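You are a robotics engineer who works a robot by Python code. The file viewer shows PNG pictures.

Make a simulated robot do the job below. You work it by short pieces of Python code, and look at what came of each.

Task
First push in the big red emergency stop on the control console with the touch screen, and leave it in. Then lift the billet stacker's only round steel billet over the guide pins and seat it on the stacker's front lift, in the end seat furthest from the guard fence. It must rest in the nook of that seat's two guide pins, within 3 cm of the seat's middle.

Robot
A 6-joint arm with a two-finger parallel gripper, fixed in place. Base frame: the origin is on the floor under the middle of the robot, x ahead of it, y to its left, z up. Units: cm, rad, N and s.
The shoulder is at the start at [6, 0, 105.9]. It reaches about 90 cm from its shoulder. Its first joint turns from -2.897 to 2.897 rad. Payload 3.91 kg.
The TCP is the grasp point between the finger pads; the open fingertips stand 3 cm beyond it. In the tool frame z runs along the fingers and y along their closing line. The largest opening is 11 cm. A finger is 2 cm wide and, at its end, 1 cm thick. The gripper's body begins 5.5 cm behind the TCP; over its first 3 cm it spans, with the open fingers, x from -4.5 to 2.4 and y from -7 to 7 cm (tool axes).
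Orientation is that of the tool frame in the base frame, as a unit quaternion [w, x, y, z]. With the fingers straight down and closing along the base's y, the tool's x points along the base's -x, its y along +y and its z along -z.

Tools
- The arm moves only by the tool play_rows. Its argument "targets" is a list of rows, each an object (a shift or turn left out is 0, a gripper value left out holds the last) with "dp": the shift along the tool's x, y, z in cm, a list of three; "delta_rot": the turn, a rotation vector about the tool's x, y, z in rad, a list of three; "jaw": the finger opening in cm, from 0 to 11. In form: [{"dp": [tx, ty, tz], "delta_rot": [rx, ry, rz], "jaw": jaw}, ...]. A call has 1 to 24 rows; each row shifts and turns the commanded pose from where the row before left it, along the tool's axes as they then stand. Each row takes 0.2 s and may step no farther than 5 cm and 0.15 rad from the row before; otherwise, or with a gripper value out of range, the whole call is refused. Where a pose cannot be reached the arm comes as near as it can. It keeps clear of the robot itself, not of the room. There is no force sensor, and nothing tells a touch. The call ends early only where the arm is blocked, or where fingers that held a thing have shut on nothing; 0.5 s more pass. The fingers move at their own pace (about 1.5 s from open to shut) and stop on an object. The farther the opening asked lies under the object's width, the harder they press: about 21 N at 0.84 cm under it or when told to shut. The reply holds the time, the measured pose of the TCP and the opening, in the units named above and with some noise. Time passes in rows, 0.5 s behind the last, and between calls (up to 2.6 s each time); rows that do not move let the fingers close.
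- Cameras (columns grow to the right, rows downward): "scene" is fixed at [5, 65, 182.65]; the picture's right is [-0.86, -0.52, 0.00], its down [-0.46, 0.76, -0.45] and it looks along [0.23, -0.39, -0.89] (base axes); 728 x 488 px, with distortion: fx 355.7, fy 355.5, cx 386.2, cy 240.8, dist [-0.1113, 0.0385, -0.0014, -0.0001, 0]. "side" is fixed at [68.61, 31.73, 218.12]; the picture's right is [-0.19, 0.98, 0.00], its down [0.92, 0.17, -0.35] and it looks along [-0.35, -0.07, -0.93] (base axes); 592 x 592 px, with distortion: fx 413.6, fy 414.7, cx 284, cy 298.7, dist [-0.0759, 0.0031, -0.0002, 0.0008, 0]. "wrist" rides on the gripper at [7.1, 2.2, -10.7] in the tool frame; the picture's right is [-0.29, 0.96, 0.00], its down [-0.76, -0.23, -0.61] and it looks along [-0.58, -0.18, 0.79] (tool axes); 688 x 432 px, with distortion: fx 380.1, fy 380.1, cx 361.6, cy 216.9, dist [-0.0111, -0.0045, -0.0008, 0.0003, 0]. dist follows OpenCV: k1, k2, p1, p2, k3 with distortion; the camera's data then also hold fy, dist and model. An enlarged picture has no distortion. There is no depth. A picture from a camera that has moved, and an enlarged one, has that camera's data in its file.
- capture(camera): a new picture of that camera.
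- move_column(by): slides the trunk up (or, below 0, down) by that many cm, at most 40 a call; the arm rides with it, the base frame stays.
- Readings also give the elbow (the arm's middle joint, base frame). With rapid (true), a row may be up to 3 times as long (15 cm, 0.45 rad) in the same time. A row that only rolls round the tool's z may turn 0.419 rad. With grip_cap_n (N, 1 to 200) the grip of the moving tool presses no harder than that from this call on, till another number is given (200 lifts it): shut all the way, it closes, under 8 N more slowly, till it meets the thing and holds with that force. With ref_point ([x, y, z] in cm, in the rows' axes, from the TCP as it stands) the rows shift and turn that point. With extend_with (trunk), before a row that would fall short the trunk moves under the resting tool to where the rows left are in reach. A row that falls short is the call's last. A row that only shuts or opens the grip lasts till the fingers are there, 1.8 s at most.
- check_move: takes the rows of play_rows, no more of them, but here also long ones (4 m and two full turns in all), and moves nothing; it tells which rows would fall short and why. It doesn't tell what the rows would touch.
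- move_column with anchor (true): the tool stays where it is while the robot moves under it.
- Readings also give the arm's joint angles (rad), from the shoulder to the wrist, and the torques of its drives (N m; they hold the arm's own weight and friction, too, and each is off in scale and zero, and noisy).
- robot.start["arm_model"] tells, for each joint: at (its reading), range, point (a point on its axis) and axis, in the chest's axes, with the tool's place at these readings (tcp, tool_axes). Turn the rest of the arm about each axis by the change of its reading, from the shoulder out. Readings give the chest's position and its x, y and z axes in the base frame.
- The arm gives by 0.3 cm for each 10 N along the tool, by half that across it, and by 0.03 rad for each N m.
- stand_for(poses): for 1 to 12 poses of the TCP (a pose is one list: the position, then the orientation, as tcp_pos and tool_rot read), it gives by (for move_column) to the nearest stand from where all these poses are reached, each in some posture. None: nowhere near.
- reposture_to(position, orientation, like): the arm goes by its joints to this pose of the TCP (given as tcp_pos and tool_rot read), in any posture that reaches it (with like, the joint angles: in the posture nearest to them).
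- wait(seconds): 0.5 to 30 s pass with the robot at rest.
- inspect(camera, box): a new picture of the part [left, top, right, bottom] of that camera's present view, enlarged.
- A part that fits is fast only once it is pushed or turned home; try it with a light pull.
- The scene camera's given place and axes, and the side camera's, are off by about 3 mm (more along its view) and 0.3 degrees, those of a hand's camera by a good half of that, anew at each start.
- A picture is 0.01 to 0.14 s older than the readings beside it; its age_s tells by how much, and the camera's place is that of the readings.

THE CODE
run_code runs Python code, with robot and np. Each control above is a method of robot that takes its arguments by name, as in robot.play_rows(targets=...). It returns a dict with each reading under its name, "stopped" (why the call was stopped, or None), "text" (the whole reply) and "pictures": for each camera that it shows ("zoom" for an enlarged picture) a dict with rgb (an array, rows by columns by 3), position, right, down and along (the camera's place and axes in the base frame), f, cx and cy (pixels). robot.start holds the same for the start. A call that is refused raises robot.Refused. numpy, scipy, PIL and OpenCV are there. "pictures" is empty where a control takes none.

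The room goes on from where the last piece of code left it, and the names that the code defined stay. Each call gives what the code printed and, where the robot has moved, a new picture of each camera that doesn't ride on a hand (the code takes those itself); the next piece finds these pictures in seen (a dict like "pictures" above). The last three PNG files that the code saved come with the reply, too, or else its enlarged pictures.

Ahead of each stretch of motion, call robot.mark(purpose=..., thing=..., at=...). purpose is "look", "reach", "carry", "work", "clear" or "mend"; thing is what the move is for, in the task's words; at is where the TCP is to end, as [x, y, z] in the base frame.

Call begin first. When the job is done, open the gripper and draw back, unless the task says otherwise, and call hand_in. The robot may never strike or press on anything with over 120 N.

Request:
begin()

```text
The code runs in /workdir/runs/start0.
time: 0.0
tcp_pos: [32.41, -1.94, 130.77]
tool_rot: [0.0, 0.0, 1.0, 0.0]
opening: 11.0
joint angles: [0.08, -0.08, 0.0, 1.281, 0.0, 1.939, -0.08]
joint torques: [0.11, -5.78, -0.15, -9.88, 0.06, -0.07, 0.09]
elbow: [0.26, 0.78, 142.14]
trunk travel left (down, up): [-49.9, 9.1]
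chest position: [-0.02, 0.09, 105.93]
chest axes: [[1.0, 0.0, 0.0], [0.0, 1.0, -0.0004], [0.0, 0.0004, 1.0]]
at 0 s; pictures: scene, side
```

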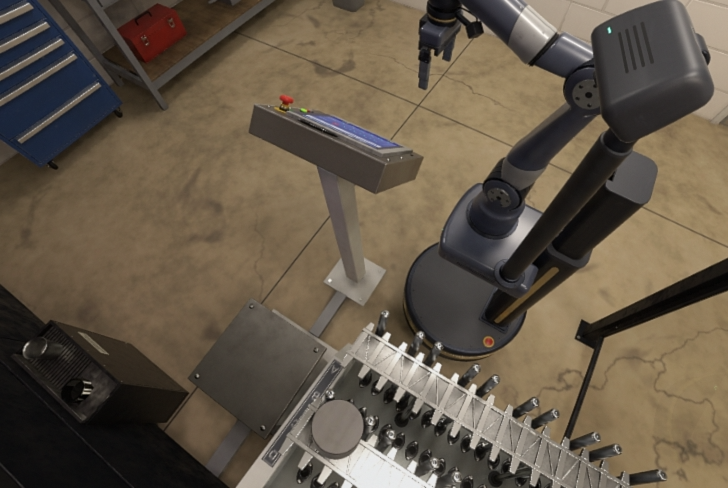

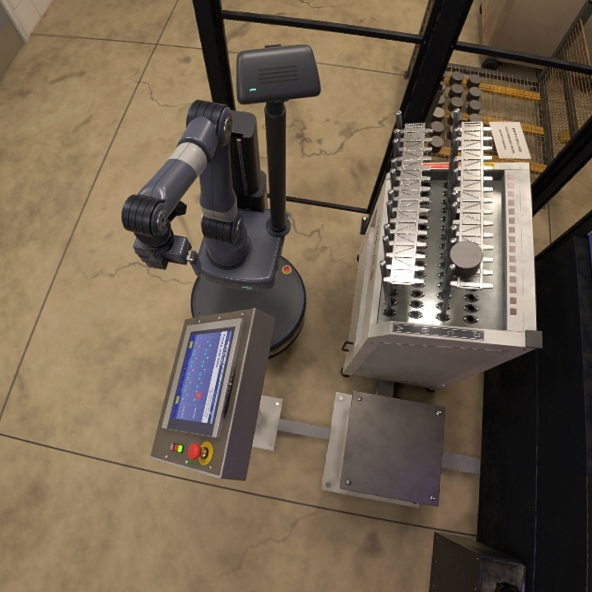

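```python
from PIL import Image
import cv2
print(robot.start.keys())
print(robot.start['arm_model'])
for k,v in robot.start['pictures'].items():
    print(k,{a:b for a,b in v.items() if a!='rgb'})
def save(p,n): Image.fromarray(p['rgb'].astype(np.uint8)).save(n)
z1=robot.inspect(camera='side',box=[360,90,560,360])['pictures']['zoom']
z2=robot.inspect(camera='side',box=[140,400,260,500])['pictures']['zoom']
z3=robot.inspect(camera='scene',box=[270,290,510,488])['pictures']['zoom']
print({a:b for a,b in z1.items() if a!='rgb'},z1['rgb'].shape)
```

```text
dict_keys(['stopped', 'text', 'time', 'tcp_pos', 'tool_rot', 'opening', 'joint angles', 'joint torques', 'elbow', 'trunk travel left (down, up)', 'chest position', 'chest axes', 'pictures', 'arm_model'])
{'at': [0.08029, -0.07959, 0.0, 1.2816, 0.0, 1.93958, -0.08029], 'range': [[-2.86234, 2.86234], [-1.46608, 2.05949], [0.0, 0.0], [0.03491, 2.6529], [-2.86234, 2.86234], [-2.00713, 2.00713], [-3.00197, 3.00197]], 'point': [[6.0, -0.04, -16.55], [6.0, -0.05, 0.02], [5.13, 0.02, 10.9], [0.13, 0.41, 36.06], [11.2, -0.48, 37.14], [32.45, -2.19, 45.38], [32.45, -2.19, 38.38]], 'axis': [[0.0, 0.0004, -1.0], [0.0802, 0.9968, 0.0004], [0.0, 0.0, 0.0], [0.0802, 0.9968, 0.0004], [0.9297, -0.0749, 0.3606], [0.0802, 0.9968, 0.0004], [0.0001, 0.0004, -1.0]], 'slides': [False, False, False, False, False, False, False], 'tcp': [32.45, -2.19, 24.88], 'tool_axes': [[-1.0, 0.0, -0.0001], [0.0, 1.0, 0.0004], [0.0001, 0.0004, -1.0]]}
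scene {'position': array([  5.  ,  65.  , 182.65]), 'right': array([-0.8571, -0.5151,  0.    ]), 'down': array([-0.4591,  0.7639, -0.4534]), 'along': array([ 0.2336, -0.3887, -0.8913]), 'f': 355.7, 'cx': 386.2, 'cy': 240.8, 'fy': 355.5, 'dist': array([-1.113e-01,  3.850e-02, -1.400e-03, -1.000e-04,  0.000e+00]), 'model': 'radial', 'age_s': 0.1}
wrist {'position': array([2.546e+01, 6.000e-02, 1.415e+02]), 'right': array([ 2.903e-01,  9.570e-01, -4.000e-04]), 'down': array([ 0.759 , -0.2299,  0.609 ]), 'along': array([ 0.5828, -0.1771, -0.7931]), 'f': 380.1, 'cx': 361.6, 'cy': 216.9, 'fy': 380.1, 'dist': array([-0.0111, -0.0045, -0.0008,  0.0003,  0.    ]), 'model': 'radial', 'age_s': 0.101}
side {'position': array([ 68.61,  31.73, 218.12]), 'right': array([-0.1851,  0.9827,  0.    ]), 'down': array([ 0.9187,  0.1731, -0.355 ]), 'along': array([-0.3489, -0.0657, -0.9349]), 'f': 413.6, 'cx': 284.0, 'cy': 298.7, 'fy': 414.7, 'dist': array([-0.0759,  0.0031, -0.0002,  0.0008,  0.    ]), 'model': 'radial', 'age_s': 0.109}
{'position': array([ 68.61,  31.73, 218.12]), 'right': array([-0.1851,  0.9827,  0.    ]), 'down': array([ 0.9187,  0.1731, -0.355 ]), 'along': array([-0.3489, -0.0657, -0.9349]), 'f': 862.3, 'cx': -88.3, 'cy': 459.7, 'age_s': 0.109} (592, 592, 3)
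at 0 s; pictures: 002_zoom.png, 003_zoom.png, 004_zoom.png
```

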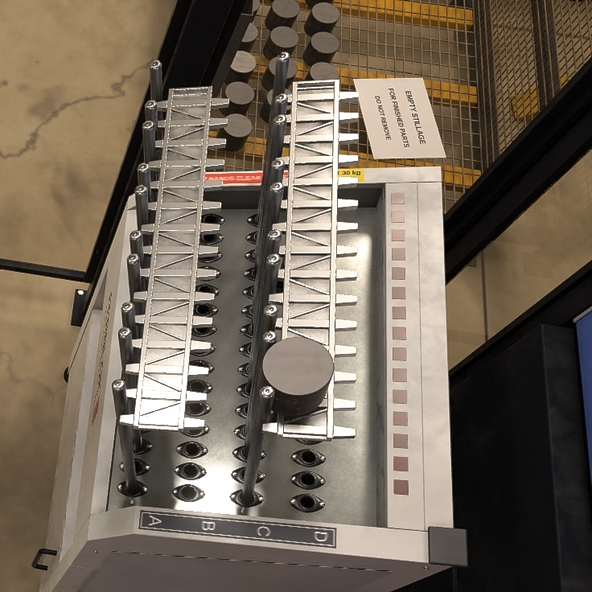

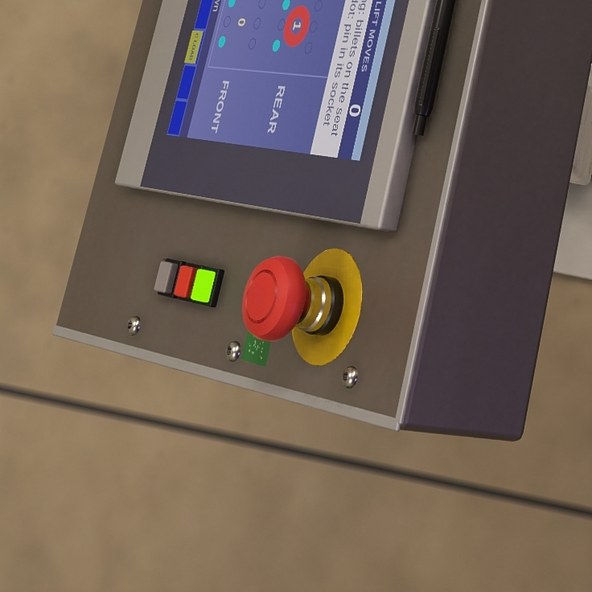

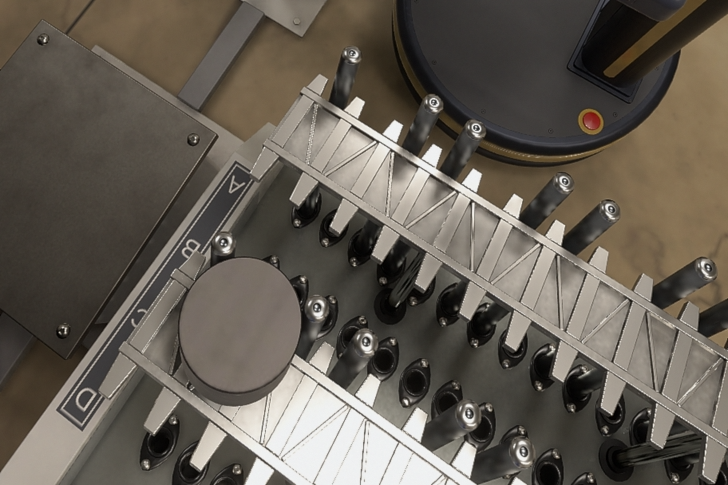

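```python
z4=robot.inspect(camera='side',box=[155,320,255,440])['pictures']['zoom']
z5=robot.inspect(camera='side',box=[375,215,505,335])['pictures']['zoom']
z6=robot.inspect(camera='scene',box=[240,70,360,150])['pictures']['zoom']
```

```text
at 0 s; pictures: 005_zoom.png, 006_zoom.png, 007_zoom.png
```

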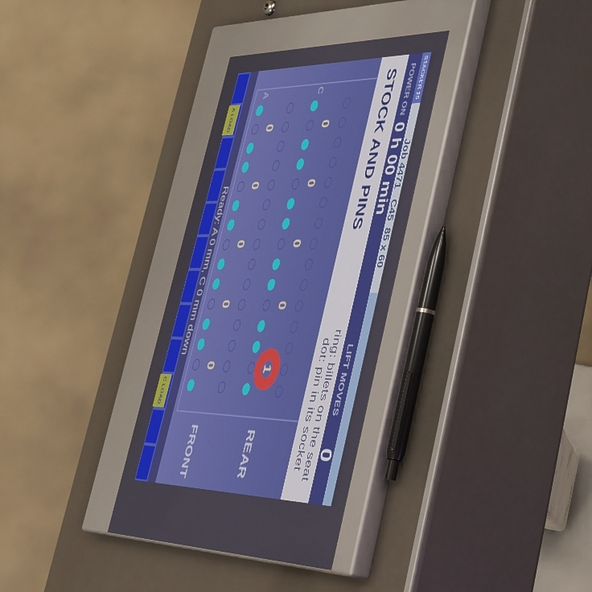

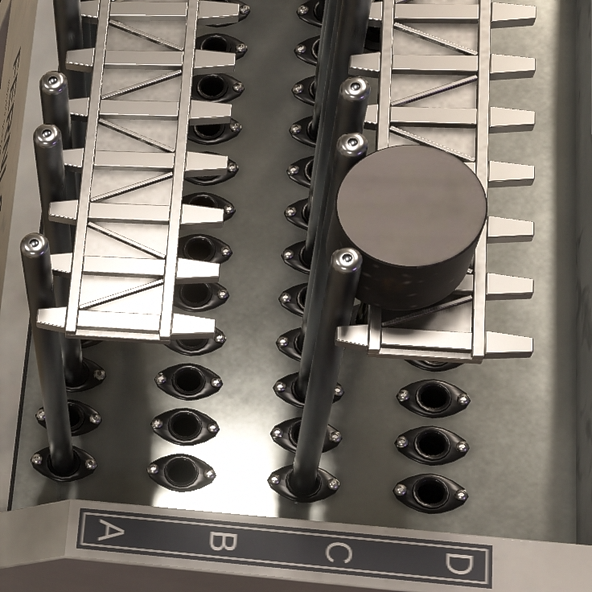

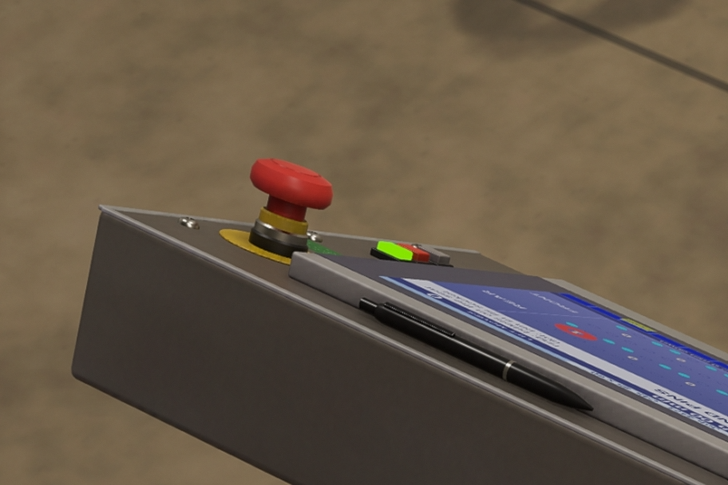

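```python
def ray(p,uv):
    u,v=uv
    fx=p['f']; fy=p.get('fy',p['f'])
    if 'dist' in p:
        K=np.array([[fx,0,p['cx']],[0,fy,p['cy']],[0,0,1]])
        xy=cv2.undistortPoints(np.array([[[u,v]]],float),K,np.array(p['dist']))[0,0]
    else: xy=[(u-p['cx'])/fx,(v-p['cy'])/fy]
    d=np.array(p['along'])+xy[0]*np.array(p['right'])+xy[1]*np.array(p['down'])
    return np.array(p['position'],float),d/np.linalg.norm(d)
def tri(*obs):
    A=np.zeros((3,3));b=np.zeros(3);rs=[ray(p,uv) for p,uv in obs]
    for o,d in rs:
        M=np.eye(3)-np.outer(d,d);A+=M;b+=M@o
    X=np.linalg.solve(A,b)
    return X,[round(float(np.linalg.norm(np.cross(X-o,d))),2) for o,d in rs]
def proj(p,X):
    X=np.atleast_2d(np.array(X,float))-np.array(p['position'])
    c=np.stack([X@p['right'],X@p['down'],X@p['along']],1)
    K=np.array([[p['f'],0,p['cx']],[0,p.get('fy',p['f']),p['cy']],[0,0,1]])
    uv,_=cv2.projectPoints(c,np.zeros(3),np.zeros(3),K,np.array(p.get('dist',np.zeros(5)),float))
    return uv[:,0,:]
def onz(p,uv,z):
    o,d=ray(p,uv);return o+d*(z-o[2])/d[2]
np.set_printoptions(precision=3,suppress=True)
s_bil=robot.inspect(camera='scene',box=[285,380,415,480])['pictures']['zoom']
s_seat=robot.inspect(camera='scene',box=[330,295,460,395])['pictures']['zoom']
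d_but=robot.inspect(camera='side',box=[145,395,245,495])['pictures']['zoom']
```

```text
at 0 s; pictures: 008_zoom.png, 009_zoom.png, 010_zoom.png
```

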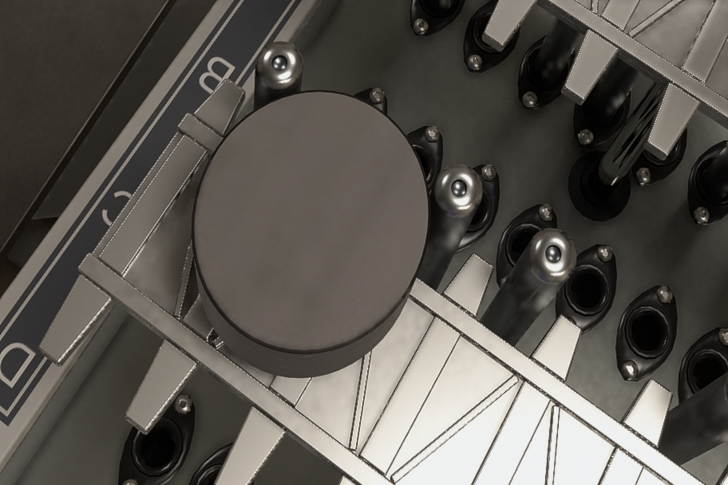

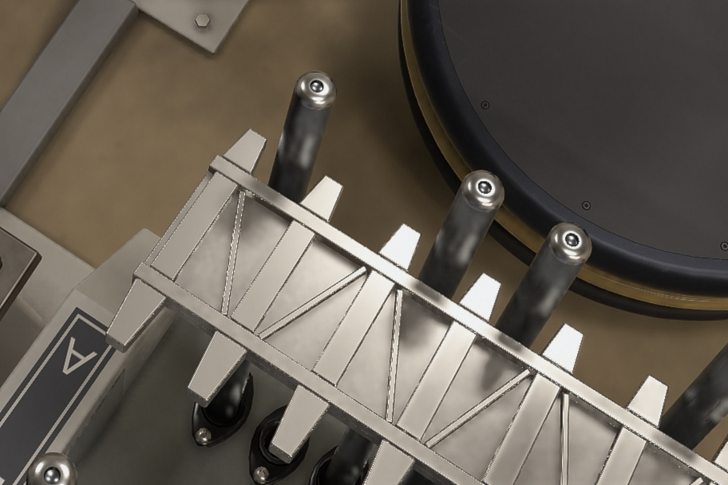

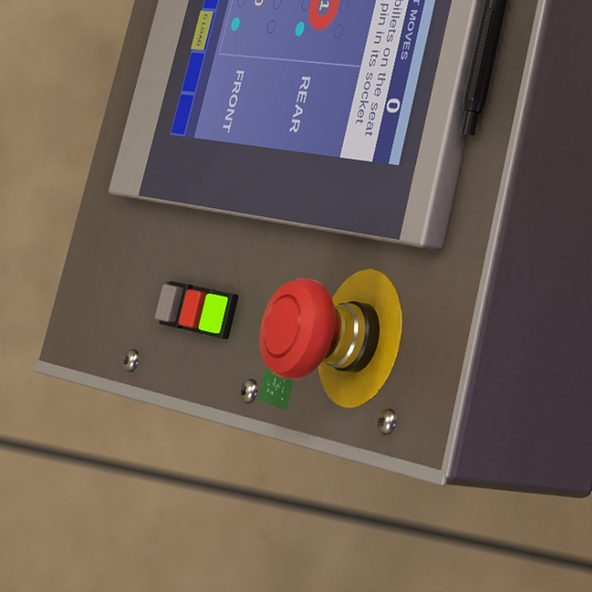

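```python
P={}
def T(n,*o):
    X,e=tri(*o);P[n]=X;print(n,X,e)
T('A1',(s_seat,(316,86)),(z5,(35,242)))
T('A2',(s_seat,(485,187)),(z5,(46,132)))
T('A3',(s_seat,(571,240)),(z5,(53,79)))
T('C1',(s_bil,(279,62)),(z5,(347,258)))
T('C2',(s_bil,(459,188)),(z5,(352,143)))
T('C3',(s_bil,(553,254)),(z5,(355,88)))
T('bil',(s_bil,(311,221)),(z5,(412,205)))
T('frontlift corner B side',(s_seat,(135,272)),(z5,(171,340)))
T('frontlift corner A side',(s_seat,(211,166)),(z5,(66,335)))
T('rear corner D side',(s_bil,(80,267)),(z5,(484,357)))
T('button top',(z6,(294,168)),(d_but,(282,325)))
T('screw1',(z6,(189,222)),(d_but,(387,421)))
T('screw2',(z6,(313,237)),(d_but,(249,390)))
T('corner',(z6,(100,206)),(d_but,(445,484)))
T('corner2',(z6,(476,252)),(d_but,(36,371)))
T('green',(z6,(395,248)),(d_but,(213,313)))
T('scr corner',(z6,(294,253)),(d_but,(427,247)))
T('scr corner2',(z6,(545,279)),(d_but,(109,192)))
T('pen top',(z6,(361,304)),(z4,(392,479)))
T('pen tip',(z6,(592,408)),(z4,(444,226)))
T('ring1',(z6,(576,332)),(z4,(267,369)))
w=robot.capture(camera='wrist')['pictures']['wrist'];save(w,'w0.png')
```

```text
A1 [ 14.716  49.305 115.548] [0.03, 0.03]
A2 [  6.772  49.268 115.47 ] [0.03, 0.03]
A3 [  2.861  49.334 115.555] [0.06, 0.06]
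C1 [ 14.823  66.817 120.305] [0.06, 0.06]
C2 [  6.914  66.855 120.236] [0.03, 0.03]
C3 [  2.983  66.892 120.219] [0.02, 0.02]
bil [ 10.808  70.389 120.726] [0.02, 0.02]
frontlift corner B side [ 17.781  59.084 111.431] [0.2, 0.2]
frontlift corner A side [ 17.719  53.164 109.105] [0.07, 0.07]
rear corner D side [ 17.783  76.571 116.351] [0.16, 0.16]
button top [ 71.979   9.386 112.428] [0.23, 0.23]
screw1 [ 74.826  14.517 111.655] [0.29, 0.29]
screw2 [ 75.137   6.982 104.717] [0.29, 0.29]
corner [ 76.521  17.84  114.373] [0.31, 0.31]
corner2 [76.948 -6.586 92.09 ] [0.38, 0.38]
green [ 72.325   4.042 102.956] [0.33, 0.33]
scr corner [ 67.726  14.665 113.132] [0.37, 0.37]
scr corner2 [68.279 -3.679 96.743] [0.11, 0.11]
pen top [ 62.924  15.477 113.048] [0.22, 0.22]
pen tip [ 49.883  15.144 112.975] [0.2, 0.2]
ring1 [ 58.123   6.232 105.885] [0.25, 0.25]
at 0 s; pictures: w0.png
```

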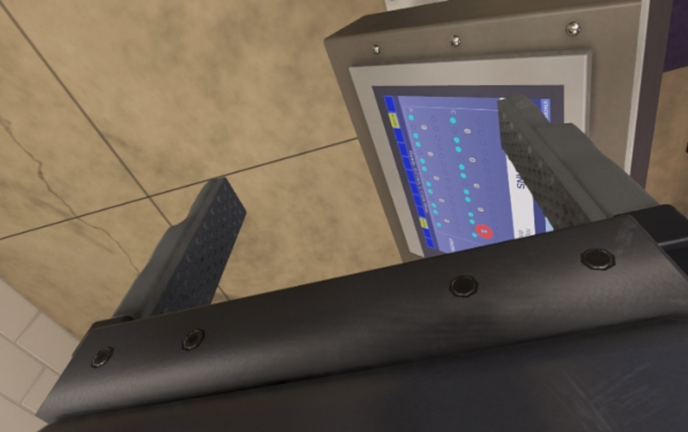

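```python
g1=robot.inspect(camera='scene',box=[370,0,520,100])['pictures']['zoom']
g2=robot.inspect(camera='side',box=[110,180,220,290])['pictures']['zoom']
g3=robot.inspect(camera='side',box=[200,325,240,385])['pictures']['zoom']
a=np.radians(15.1);U=np.array([0,np.cos(a),np.sin(a)]);N=np.array([0,-np.sin(a),np.cos(a)]);X=np.array([1.,0,0])
def onplane(p,uv,p0,n):
    o,d=ray(p,uv);return o+d*((p0-o)@n)/(d@n)
for p,pts in ((s_bil,[(192,225),(431,215),(315,90),(305,353)]),(z5,[(337,203),(487,207),(412,145),(412,266)])):
    for uv in pts:
        q=onplane(p,uv,P['bil'],N)-P['bil'];print(q@X,q@U,np.linalg.norm(q))
```

```text
3.4164177224890615 2.2417483696693012 4.086238589149233
-3.5027234958495015 -2.4019158995622663 4.247148676105672
2.3817191022799467 -3.6468761959024416 4.355719443490943
-2.138052620272127 3.3319326408053844 3.95891956598222
0.06800678701129925 -4.167846766183801 4.16840156288575
-0.046649754983128844 4.109969567324069 4.110234305239786
-4.125627078655725 -0.09088547869992276 4.126628037802279
4.102459247280692 0.12711465671119795 4.104428097987546
at 0 s; pictures: 012_zoom.png, 013_zoom.png, 014_zoom.png
```

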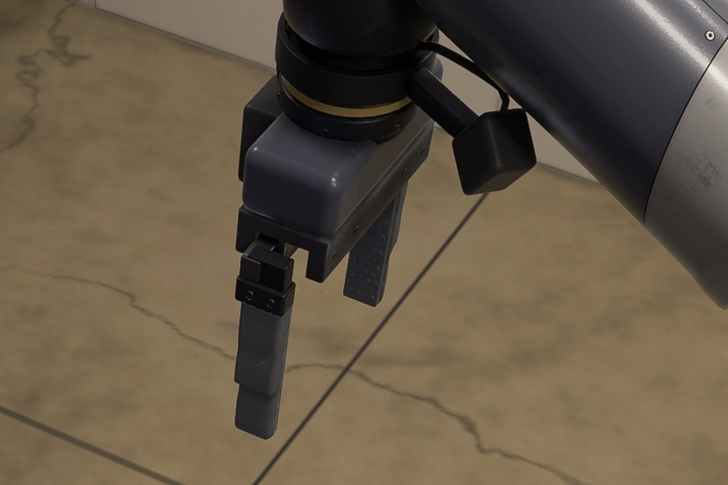

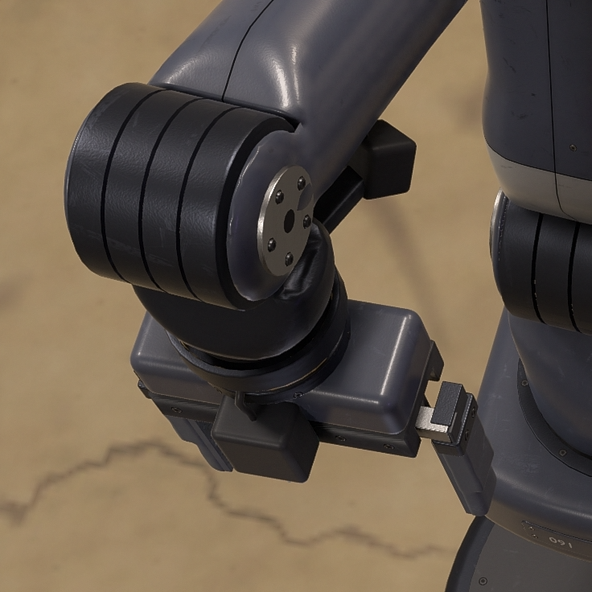

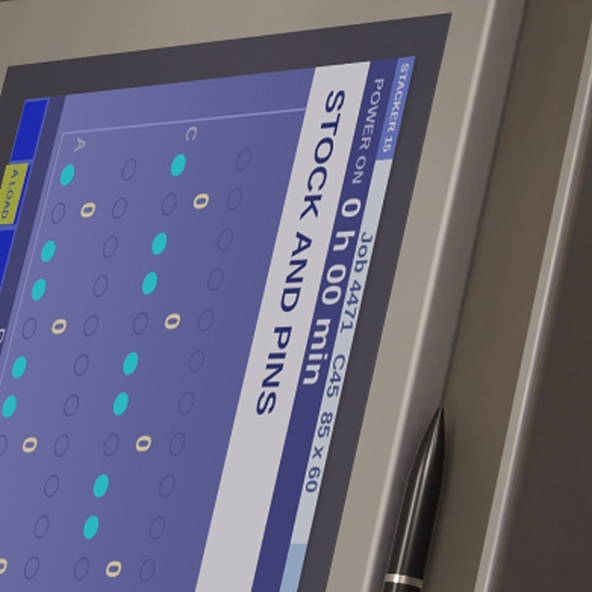

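```python
def circ(c,n,r,k=90):
    n=n/np.linalg.norm(n);e1=np.cross(n,[1,0,0]);e1/=np.linalg.norm(e1);e2=np.cross(n,e1)
    t=np.linspace(0,2*np.pi,k);return c+r*(np.outer(np.cos(t),e1)+np.outer(np.sin(t),e2))
def overlay(p,curves,name,crop=None,s=2):
    im=cv2.resize(p['rgb'].astype(np.uint8),None,fx=s,fy=s,interpolation=cv2.INTER_CUBIC)
    for c in curves:
        for uv in proj(p,c):
            cv2.circle(im,tuple(np.round((uv+.5)*s-.5).astype(int).tolist()),1,(0,255,255),-1)
    if crop: im=im[crop[1]*s:crop[3]*s,crop[0]*s:crop[2]*s]
    Image.fromarray(im).save(name)
pts=np.array([P[k] for k in('screw1','screw2','corner','corner2')])
sl=P['corner']-P['corner2'];sl/=np.linalg.norm(sl);print(sl,np.degrees(np.arcsin(sl[2])))
ex=np.cross(sl,[0,0,1]);ex/=np.linalg.norm(ex);Bn=np.cross(ex,sl);print(ex,Bn)
yc=onplane(d_but,(360,338),P['screw1']-0.15*Bn,Bn);print(yc,(P['button top']-yc)@np.array([ex,sl,Bn]).T)
B=P['button top']
cs=[circ(B,Bn,1.25),circ(B-0.5*Bn,Bn,2.0),circ(B-1.2*Bn,Bn,2.0),circ(B-((B-yc)@Bn)*Bn,Bn,3.0)]
overlay(d_but,cs,'o1.png',(230,240,430,440),4);overlay(z6,cs,'o2.png',(180,130,380,290),4)
```

```text
[-0.013  0.739  0.674] 42.36973076408611
[ 1.     0.017 -0.   ] [ 0.012 -0.674  0.739]
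[ 72.077  12.468 109.626] [-0.152 -0.387  4.146]
at 0 s; pictures: o1.png, o2.png
```

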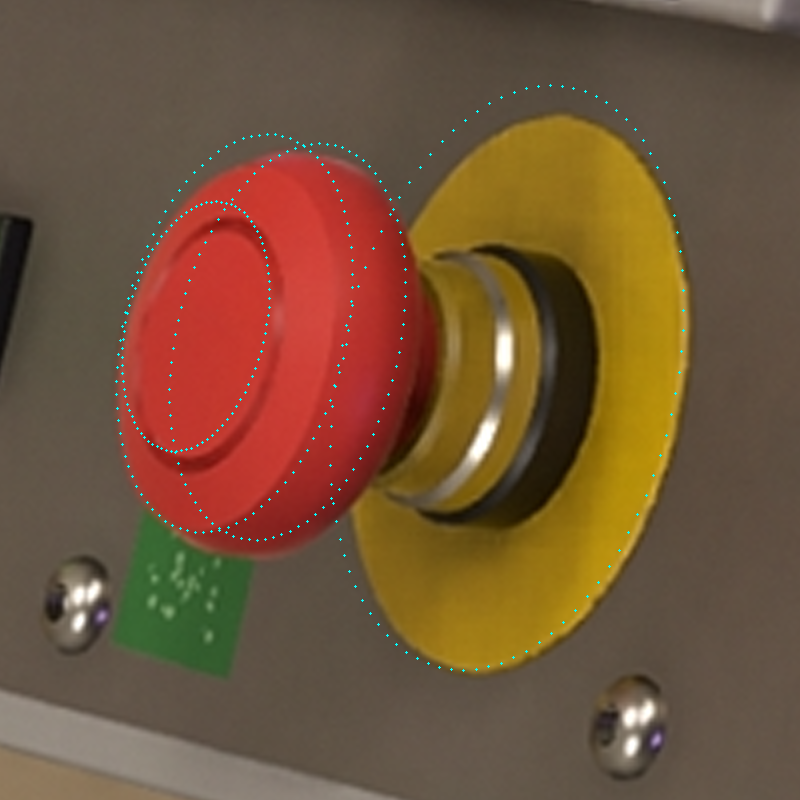

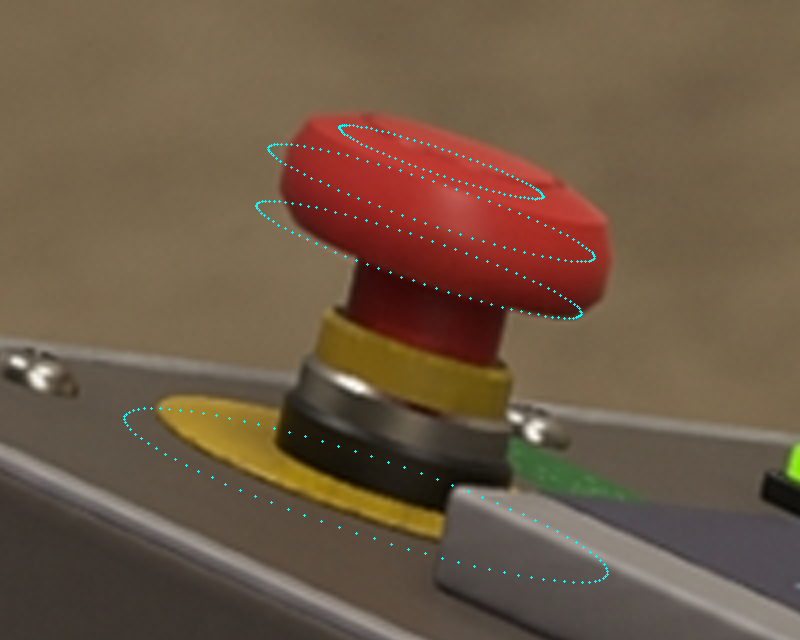

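```python
from scipy.spatial.transform import Rotation as Rot, Slerp
from scipy.optimize import least_squares
am=robot.start['arm_model']
def q2R(q): return Rot.from_quat([q[1],q[2],q[3],q[0]]).as_matrix()
def R2q(R): q=Rot.from_matrix(R).as_quat();return [q[3],q[0],q[1],q[2]]
def fk(q,ch=105.93,pts=False):
    R=np.eye(3);t=np.zeros(3);ps=[]
    for i in range(7):
        ax=np.array(am['axis'][i]);p=np.array(am['point'][i]);ps.append(R@p+t+[0,0,ch])
        if np.linalg.norm(ax)<.5: continue
        Ri=Rot.from_rotvec(ax/np.linalg.norm(ax)*(q[i]-am['at'][i])).as_matrix()
        t=t+R@(p-Ri@p);R=R@Ri
    out=(R@np.array(am['tcp'])+t+[0,0,ch],R@np.array(am['tool_axes']).T)
    return out+(np.array(ps),) if pts else out
idx=[0,1,3,4,5,6];lo=np.array(am['range'])[idx,0];hi=np.array(am['range'])[idx,1]
def ik(p,R,q0,ch):
    def f(x):
        q=np.zeros(7);q[idx]=x;pp,RR=fk(q,ch)
        return np.r_[pp-p,20*Rot.from_matrix(RR@R.T).as_rotvec()]
    r=least_squares(f,np.clip(np.array(q0)[idx],lo+1e-4,hi-1e-4),bounds=(lo,hi))
    q=np.zeros(7);q[idx]=r.x;return q,np.linalg.norm(r.fun)
def frame(z,y):
    z=np.array(z,float);z/=np.linalg.norm(z);y=np.array(y,float);y=y-z*(y@z);y/=np.linalg.norm(y);return np.stack([np.cross(y,z),y,z],1)
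p0=np.array(robot.start['tcp_pos']);R0=q2R(robot.start['tool_rot']);q0=np.array(robot.start['joint angles'])
def fingers(p,R,op):
    cs=[]
    for s in(1,-1):
        for xx in(1,-1):
            for yy in(0,1):
                cs.append(np.array([p+R@[xx,s*(op/2+yy),zz] for zz in np.linspace(0,3,10)]))
    return cs
overlay(g1,fingers(p0,R0,11),'o1.png',(200,200,450,460),3);overlay(g2,fingers(p0,R0,11),'o2.png',(150,370,520,560),3)
B=np.array([72.0,9.45,112.5])
for ch in(105.93,114.9):
  for tilt in(0,10,20):
    z=-Bn*np.cos(np.radians(tilt))+ex*np.sin(np.radians(tilt));R=frame(z,sl)
    for d in(5,-2):
        print('btn',ch,tilt,d,*ik(B+Bn*d-3*z,R,[0,.8,0,.5,.5,1,0],ch))
for tilt in(0,5,10,15,20):
    z=-N*np.cos(np.radians(tilt))+U*np.sin(np.radians(tilt));R=frame(z,[-1,0,0])
    for d in(-2.4,6):
        print('bil',tilt,d,*ik(P['bil']+N*d,R,[-1.5,.8,0,.5,0,1,0],114.9))
sc=robot.start['pictures']['scene'];sd=robot.start['pictures']['side']
T('mast base',(sc,(510,275)),(sd,(279,226)));T('mast top',(sc,(618,140)),(sd,(275,106)));T('led',(sc,(609,30)),(sd,(252,90)))
```

```text
btn 105.93 0 5 [0.15  1.159 0.    0.035 0.8   1.891 0.145] 1.8938901544807796
btn 105.93 0 -2 [0.075 1.228 0.    0.035 0.775 1.852 0.145] 0.175548993378483
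btn 105.93 10 5 [0.152 1.038 0.    0.256 0.762 1.713 0.065] 4.585231820985552e-12
btn 105.93 10 -2 [ 0.077  0.983  0.     0.514  0.745  1.515 -0.02 ] 9.07039252835494e-12
btn 105.93 20 5 [ 0.151  0.845  0.     0.633  0.763  1.405 -0.061] 7.59130132725399e-11
btn 105.93 20 -2 [ 0.071  0.837  0.     0.8    0.775  1.235 -0.117] 3.6433229655345e-13
btn 114.9 0 5 [0.145 1.249 0.    0.105 0.761 1.839 0.029] 1.8641411553802415e-13
btn 114.9 0 -2 [ 0.075  1.198  0.     0.36   0.738  1.642 -0.06 ] 2.1625720860419345e-14
btn 114.9 10 5 [ 0.152  1.018  0.     0.561  0.754  1.505 -0.131] 4.448374347886368e-13
btn 114.9 10 -2 [ 0.077  1.028  0.     0.698  0.767  1.348 -0.178] 3.34030669867666e-10
btn 114.9 20 5 [ 0.151  0.881  0.     0.837  0.807  1.234 -0.237] 2.0458545737443152e-12
btn 114.9 20 -2 [ 0.072  0.911  0.     0.943  0.844  1.085 -0.288] 1.5721875686306695e-14
bil 0 -2.4 [-1.498  1.215  0.     0.035  0.019  1.629 -0.069] 0.004315871050485205
bil 0 6 [-1.495  1.095  0.     0.035  0.02   1.72  -0.069] 0.8066993120006658
bil 5 -2.4 [-1.496  1.075  0.     0.325  0.026  1.392 -0.075] 8.443370987706168e-14
bil 5 6 [-1.493  1.03   0.     0.165  0.027  1.597 -0.072] 1.833187922558084e-14
bil 10 -2.4 [-1.494  0.992  0.     0.501  0.035  1.212 -0.082] 5.459584001950564e-10
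bil 10 6 [-1.491  0.92   0.     0.393  0.034  1.393 -0.078] 1.0057420905870429e-13
bil 15 -2.4 [-1.492  0.93   0.     0.64   0.046  1.048 -0.091] 4.2634138798543583e-10
bil 15 6 [-1.489  0.843  0.     0.553  0.044  1.222 -0.086] 4.345393114354029e-14
bil 20 -2.4 [-1.49   0.881  0.     0.758  0.06   0.894 -0.104] 8.770755815409095e-14
bil 20 6 [-1.487  0.784  0.     0.685  0.055  1.063 -0.096] 4.027303867450478e-14
mast base [-6.289 15.758 89.609] [0.08, 0.08]
mast top [ -6.198  15.508 144.204] [0.18, 0.18]
led [  2.85   12.769 156.724] [0.0, 0.0]
at 0 s; pictures: o1.png, o2.png
```

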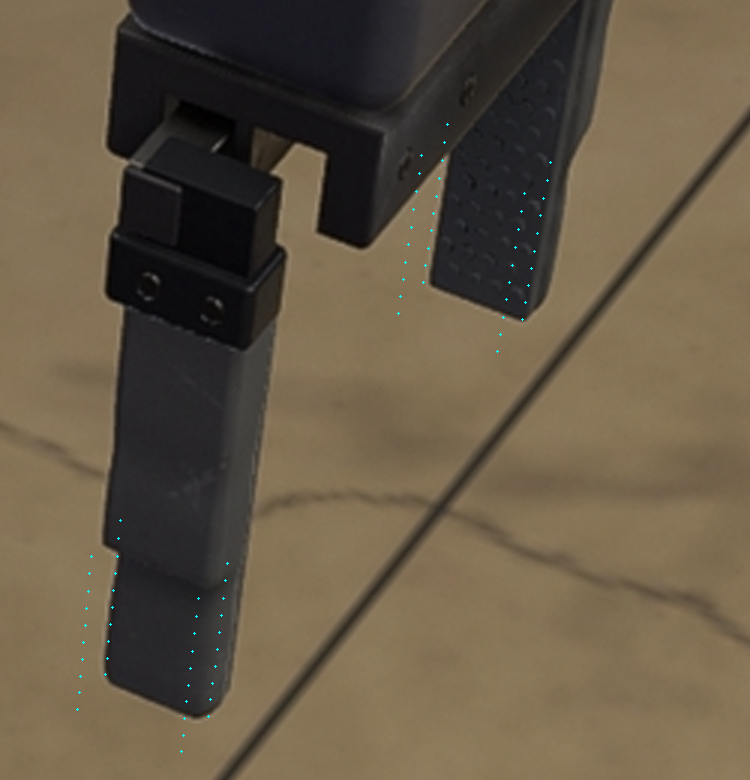

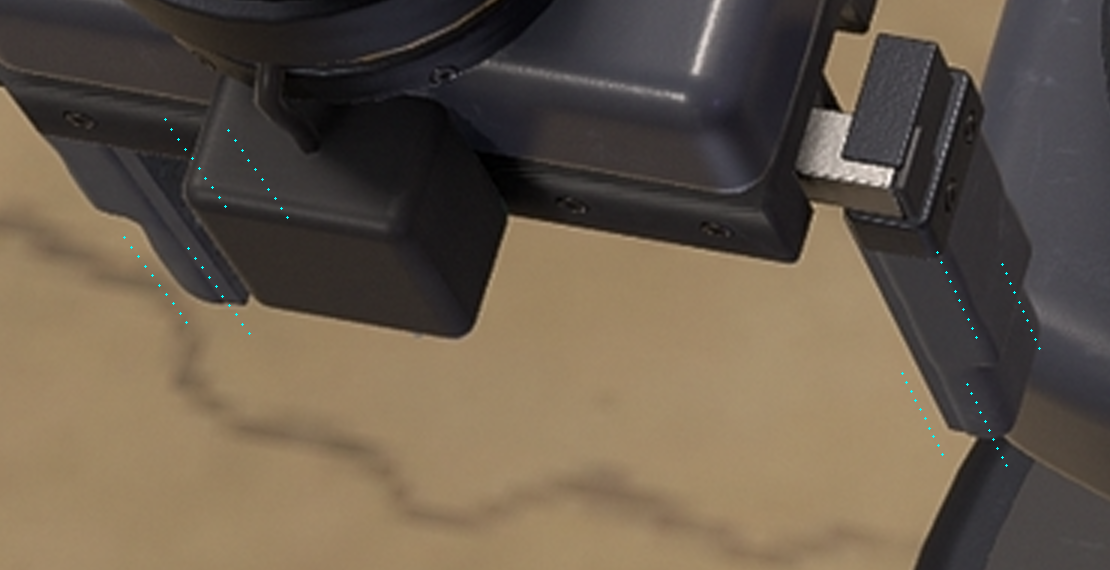

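```python
def rows_from(poses,p,R,jaws=None):
    rows=[]
    for i,(pp,RR) in enumerate(poses):
        r={'dp':(R.T@(pp-p)).tolist(),'delta_rot':Rot.from_matrix(R.T@RR).as_rotvec().tolist()}
        if jaws is not None and jaws[i] is not None: r['jaw']=float(jaws[i])
        rows.append(r);p,R=pp,RR
    return rows
def prof(n,a=2,b=2):
    v=np.array([min(1,(i+1)/(a+1),(n-i)/(b+1)) for i in range(n)]);return np.cumsum(v)/v.sum()
def line(p,R,p1,R1,n,a=2,b=2):
    S=Slerp([0,1],Rot.from_matrix([R,R1]));return [(p+(p1-p)*s,S(min(s,1)).as_matrix()) for s in prof(n,a,b)]
def show(r):
    for k in('stopped','time','tcp_pos','tool_rot','opening','joint angles','joint torques','chest position'):print(k,r[k])
# finger corner check
Xf,e=tri((g1,(200+430/3,200+289/3)),(g2,(150+247/3,370+303/3)));print(Xf,e,p0+R0@[-1,-5.5,3])
Xf,e=tri((g1,(200+106/3,200+682/3)),(g2,(150+1010/3,370+438/3)));print(Xf,e,p0+R0@[-1,6.5,3])
t=np.radians(12);zb=-Bn*np.cos(t)+ex*np.sin(t);Rb=frame(zb,sl)
pre=B+[0.3,0,0]+3*Bn-3*zb
ps=line(p0,R0,pre,Rb,12);rows=rows_from(ps,p0,R0,[0]*12)
print(pre,max(np.linalg.norm(r['dp']) for r in rows));print(robot.check_move(targets=rows)['text'])
```

```text
[ 32.999  -7.521 128.219] [0.15, 0.15] [ 33.41  -7.44 127.77]
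[ 33.055   4.559 128.326] [0.17, 0.17] [ 33.41   4.56 127.77]
[ 71.746   5.44  116.884] 4.236296092572381
every row is in reach
at 0 s; pictures: scene, side
```

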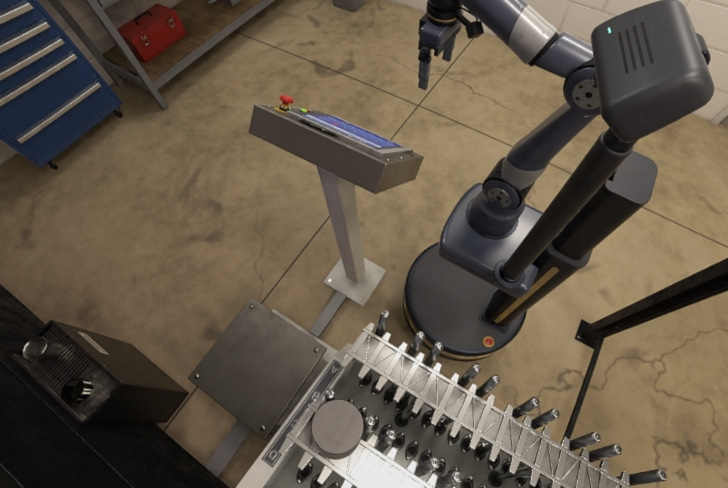

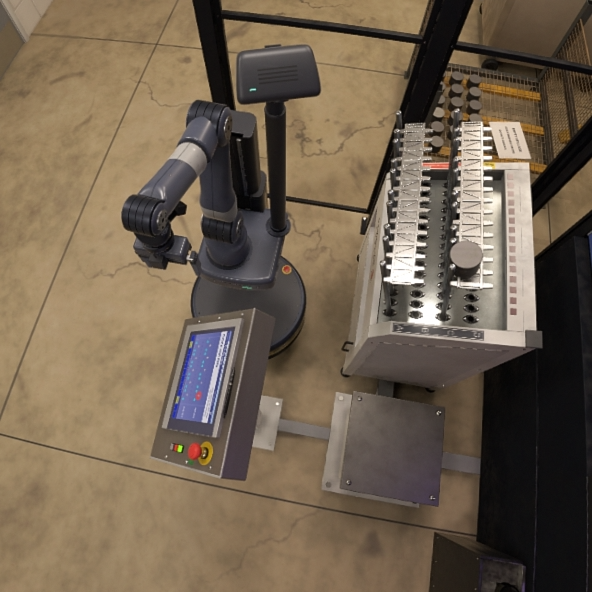

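```python
Bc=B+[0.3,0,-0.3]
pre=Bc+3*Bn-3*zb
robot.mark(purpose='reach',thing='big red emergency stop',at=pre.tolist())
ps=line(p0,R0,pre,Rb,12)
r=robot.play_rows(targets=rows_from(ps,p0,R0,[0]*12));show(r);cp,cR=pre,Rb;print(pre,R2q(Rb))
r_pre=r
w1=robot.capture(camera='wrist')['pictures']['wrist'];save(w1,'w1.png')
b1=robot.inspect(camera='scene',box=[240,50,360,130])['pictures']['zoom'];save(b1,'b1.png')
b2=robot.inspect(camera='side',box=[135,395,235,495])['pictures']['zoom'];save(b2,'b2.png')
```

```text
stopped None
time 3.4
tcp_pos [71.85, 5.17, 116.64]
tool_rot [0.094, 0.029, 0.928, 0.36]
opening 0.01
joint angles [0.136, 0.981, 0.0, 0.421, 0.752, 1.592, 0.0]
joint torques [0.4, -33.26, -0.2, -10.16, 0.6, -0.2, 0.12]
chest position [0.21, 0.07, 105.99]
[ 71.746   5.44  116.584] [np.float64(0.09431993625267839), np.float64(0.02966932371125397), np.float64(0.9276060934687825), np.float64(0.36023661143114255)]
at 3 s; pictures: scene, side, w1.png, b1.png, b2.png
```

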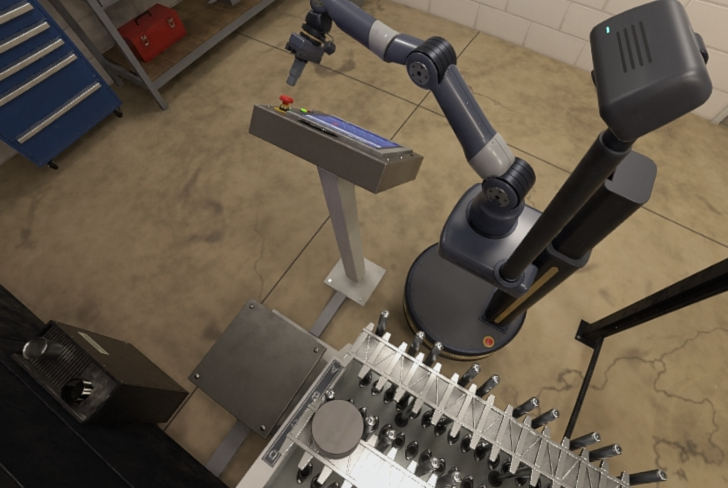

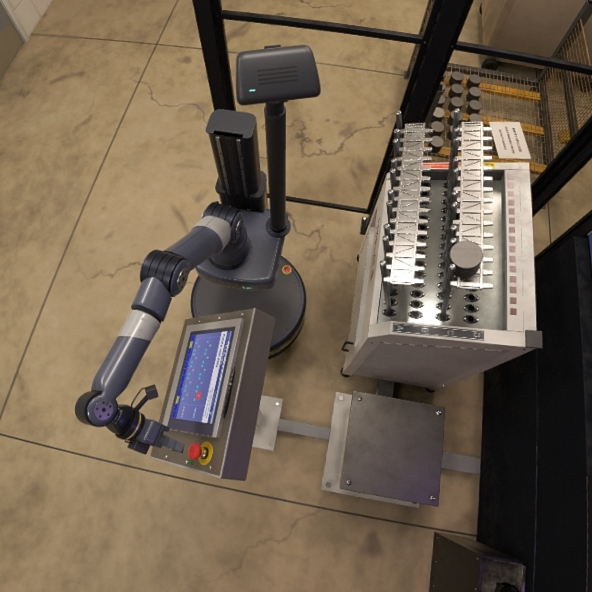

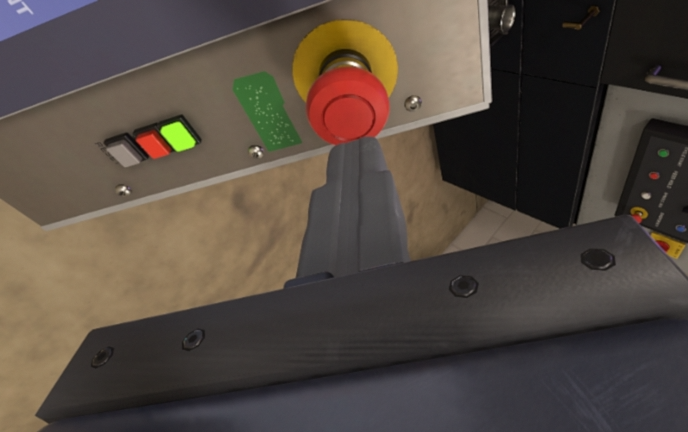

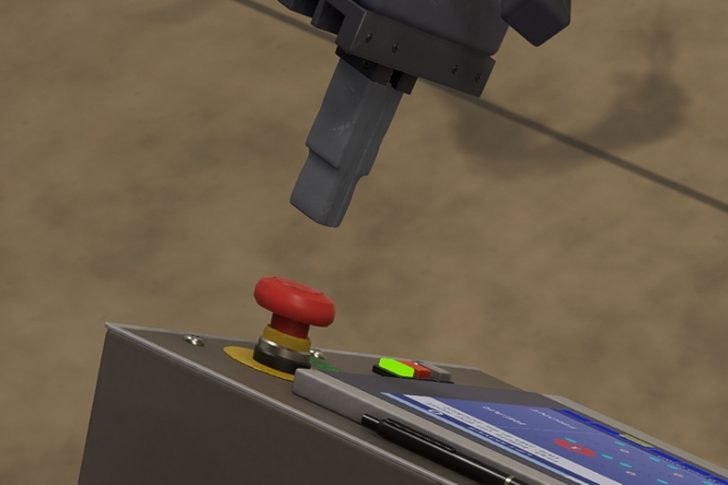

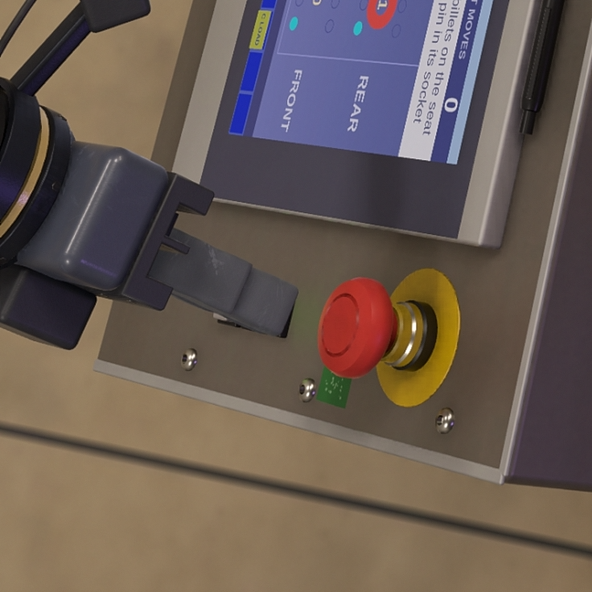

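```python
pm=np.array(r['tcp_pos']);tip=pm+3*zb;F=np.array([ex,sl,Bn])
for o in(((w1,(349,117)),(b2,(340,324))),((w1,(349,117)),(b1,(297,286))),((w1,(349,117)),(b2,(340,324)),(b1,(297,286)))):
    Xb,e=tri(*o);print(Xb,e,F@(Xb-tip))
o,d=ray(w1,(348,105));dist=4.0/ (np.linalg.norm(ray(w1,(306,108))[1]-ray(w1,(390,103))[1]));print(F@(o+d*dist-tip))
Xt,e=tri((b1,(326,224)),(b2,(297,291)));print('tip corner',Xt,e,pm+Rb@[1,1,3])
Xt,e=tri((b1,(290,203)),(b2,(281,337)));print('tip corner',Xt,e,pm+Rb@[-1,1,3])
```

```text
[ 72.352   9.215 111.578] [0.29, 0.29] [-0.051 -0.429 -3.525]
[ 72.324   8.81  111.981] [0.02, 0.02] [-0.086 -0.457 -2.954]
[ 72.241   9.071 111.955] [0.25, 0.42, 0.23] [-0.164 -0.281 -3.15 ]
[-0.05  -0.491 -4.039]
tip corner [ 70.85    7.701 115.316] [0.46, 0.46] [ 71.446   8.02  114.992]
tip corner [ 72.744   7.764 115.854] [0.34, 0.34] [ 73.407   7.774 115.3  ]
at 3 s; pictures: none, as the robot has not moved
```

```python
p1=cp-0.3*sl
ps=[(p1-d*Bn,Rb) for d in(1.0,2.0,2.8,3.3,3.7,4.1,4.5)]
robot.mark(purpose='work',thing='big red emergency stop',at=ps[-1][0].tolist())
r=robot.play_rows(targets=rows_from(ps,cp,cR));show(r);cp,cR=ps[-1]
print(F@(np.array(r['tcp_pos'])-pm))
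w2=robot.capture(camera='wrist')['pictures']['wrist'];save(w2,'w1.png')
b3=robot.inspect(camera='scene',box=[240,50,360,130])['pictures']['zoom'];save(b3,'b1.png')
b4=robot.inspect(camera='side',box=[125,320,285,480])['pictures']['zoom'];save(b4,'b2.png')
```

```text
stopped None
time 5.1
tcp_pos [71.8, 7.75, 113.45]
tool_rot [0.095, 0.028, 0.928, 0.36]
opening 0.01
joint angles [0.094, 0.965, 0.0, 0.541, 0.749, 1.485, -0.044]
joint torques [-3.42, -28.02, -0.16, -7.17, 0.57, -0.29, 0.09]
chest position [0.08, 0.01, 105.9]
[-0.005 -0.243 -4.096]
at 5 s; pictures: scene, side, w1.png, b1.png, b2.png
```

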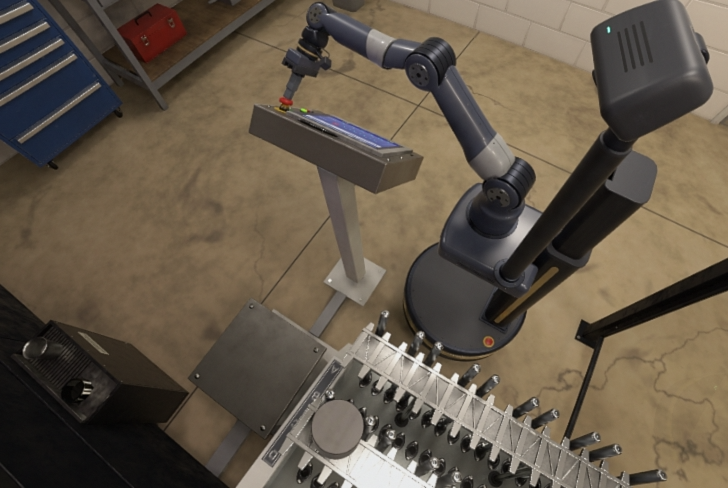

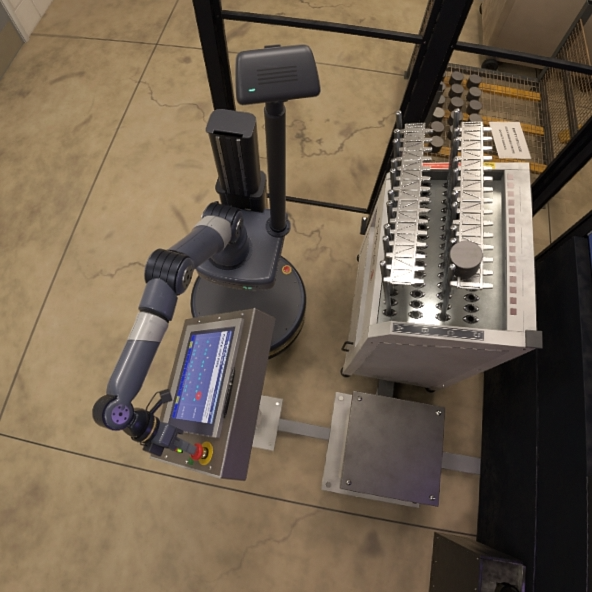

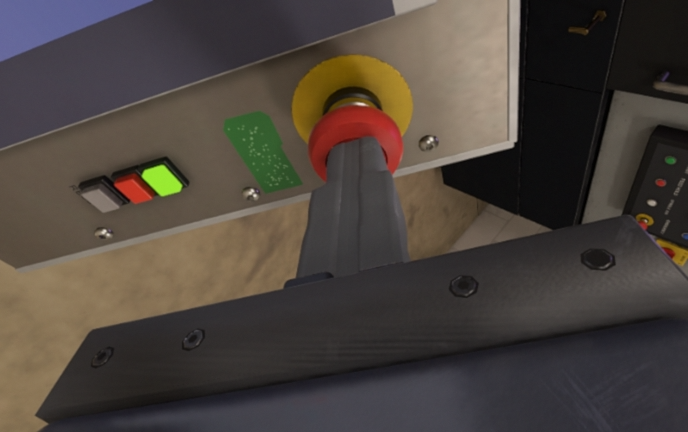

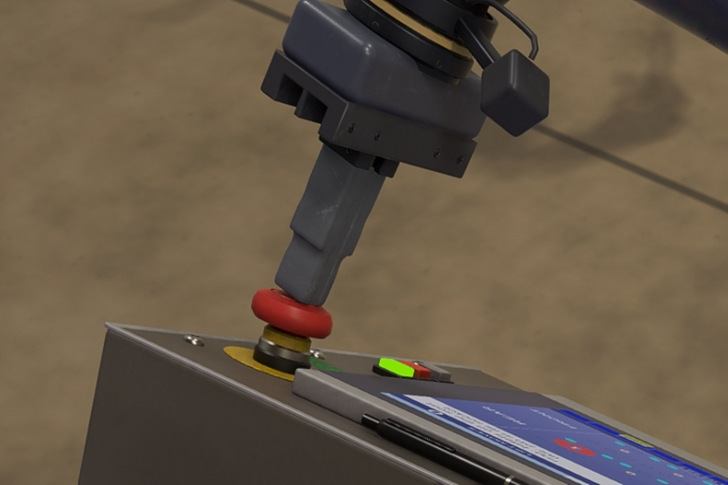

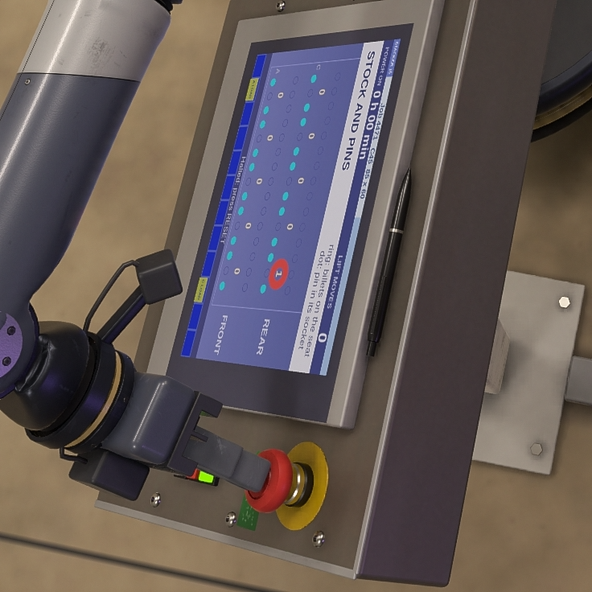

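```python
ps=[(p1-d*Bn,Rb) for d in(4.75,5.0,5.2)]
robot.mark(purpose='work',thing='big red emergency stop',at=ps[-1][0].tolist())
r=robot.play_rows(targets=rows_from(ps,cp,cR));show(r);cp,cR=ps[-1]
print(F@(np.array(r['tcp_pos'])-pm))
w2=robot.capture(camera='wrist')['pictures']['wrist'];save(w2,'w1.png')
b5=robot.inspect(camera='scene',box=[240,50,360,130])['pictures']['zoom'];save(b5,'b1.png')
b6=robot.inspect(camera='side',box=[125,320,285,480])['pictures']['zoom'];save(b6,'b2.png')
```

```text
stopped None
time 5.9
tcp_pos [71.78, 7.75, 113.45]
tool_rot [0.097, 0.028, 0.927, 0.361]
opening 0.01
joint angles [0.093, 0.962, 0.0, 0.55, 0.75, 1.473, -0.047]
joint torques [-7.29, -17.86, -0.19, -1.49, 0.32, 0.55, 0.03]
chest position [0.05, -0.1, 106.05]
[-0.025 -0.243 -4.096]
at 6 s; pictures: scene, side, w1.png, b1.png, b2.png
```

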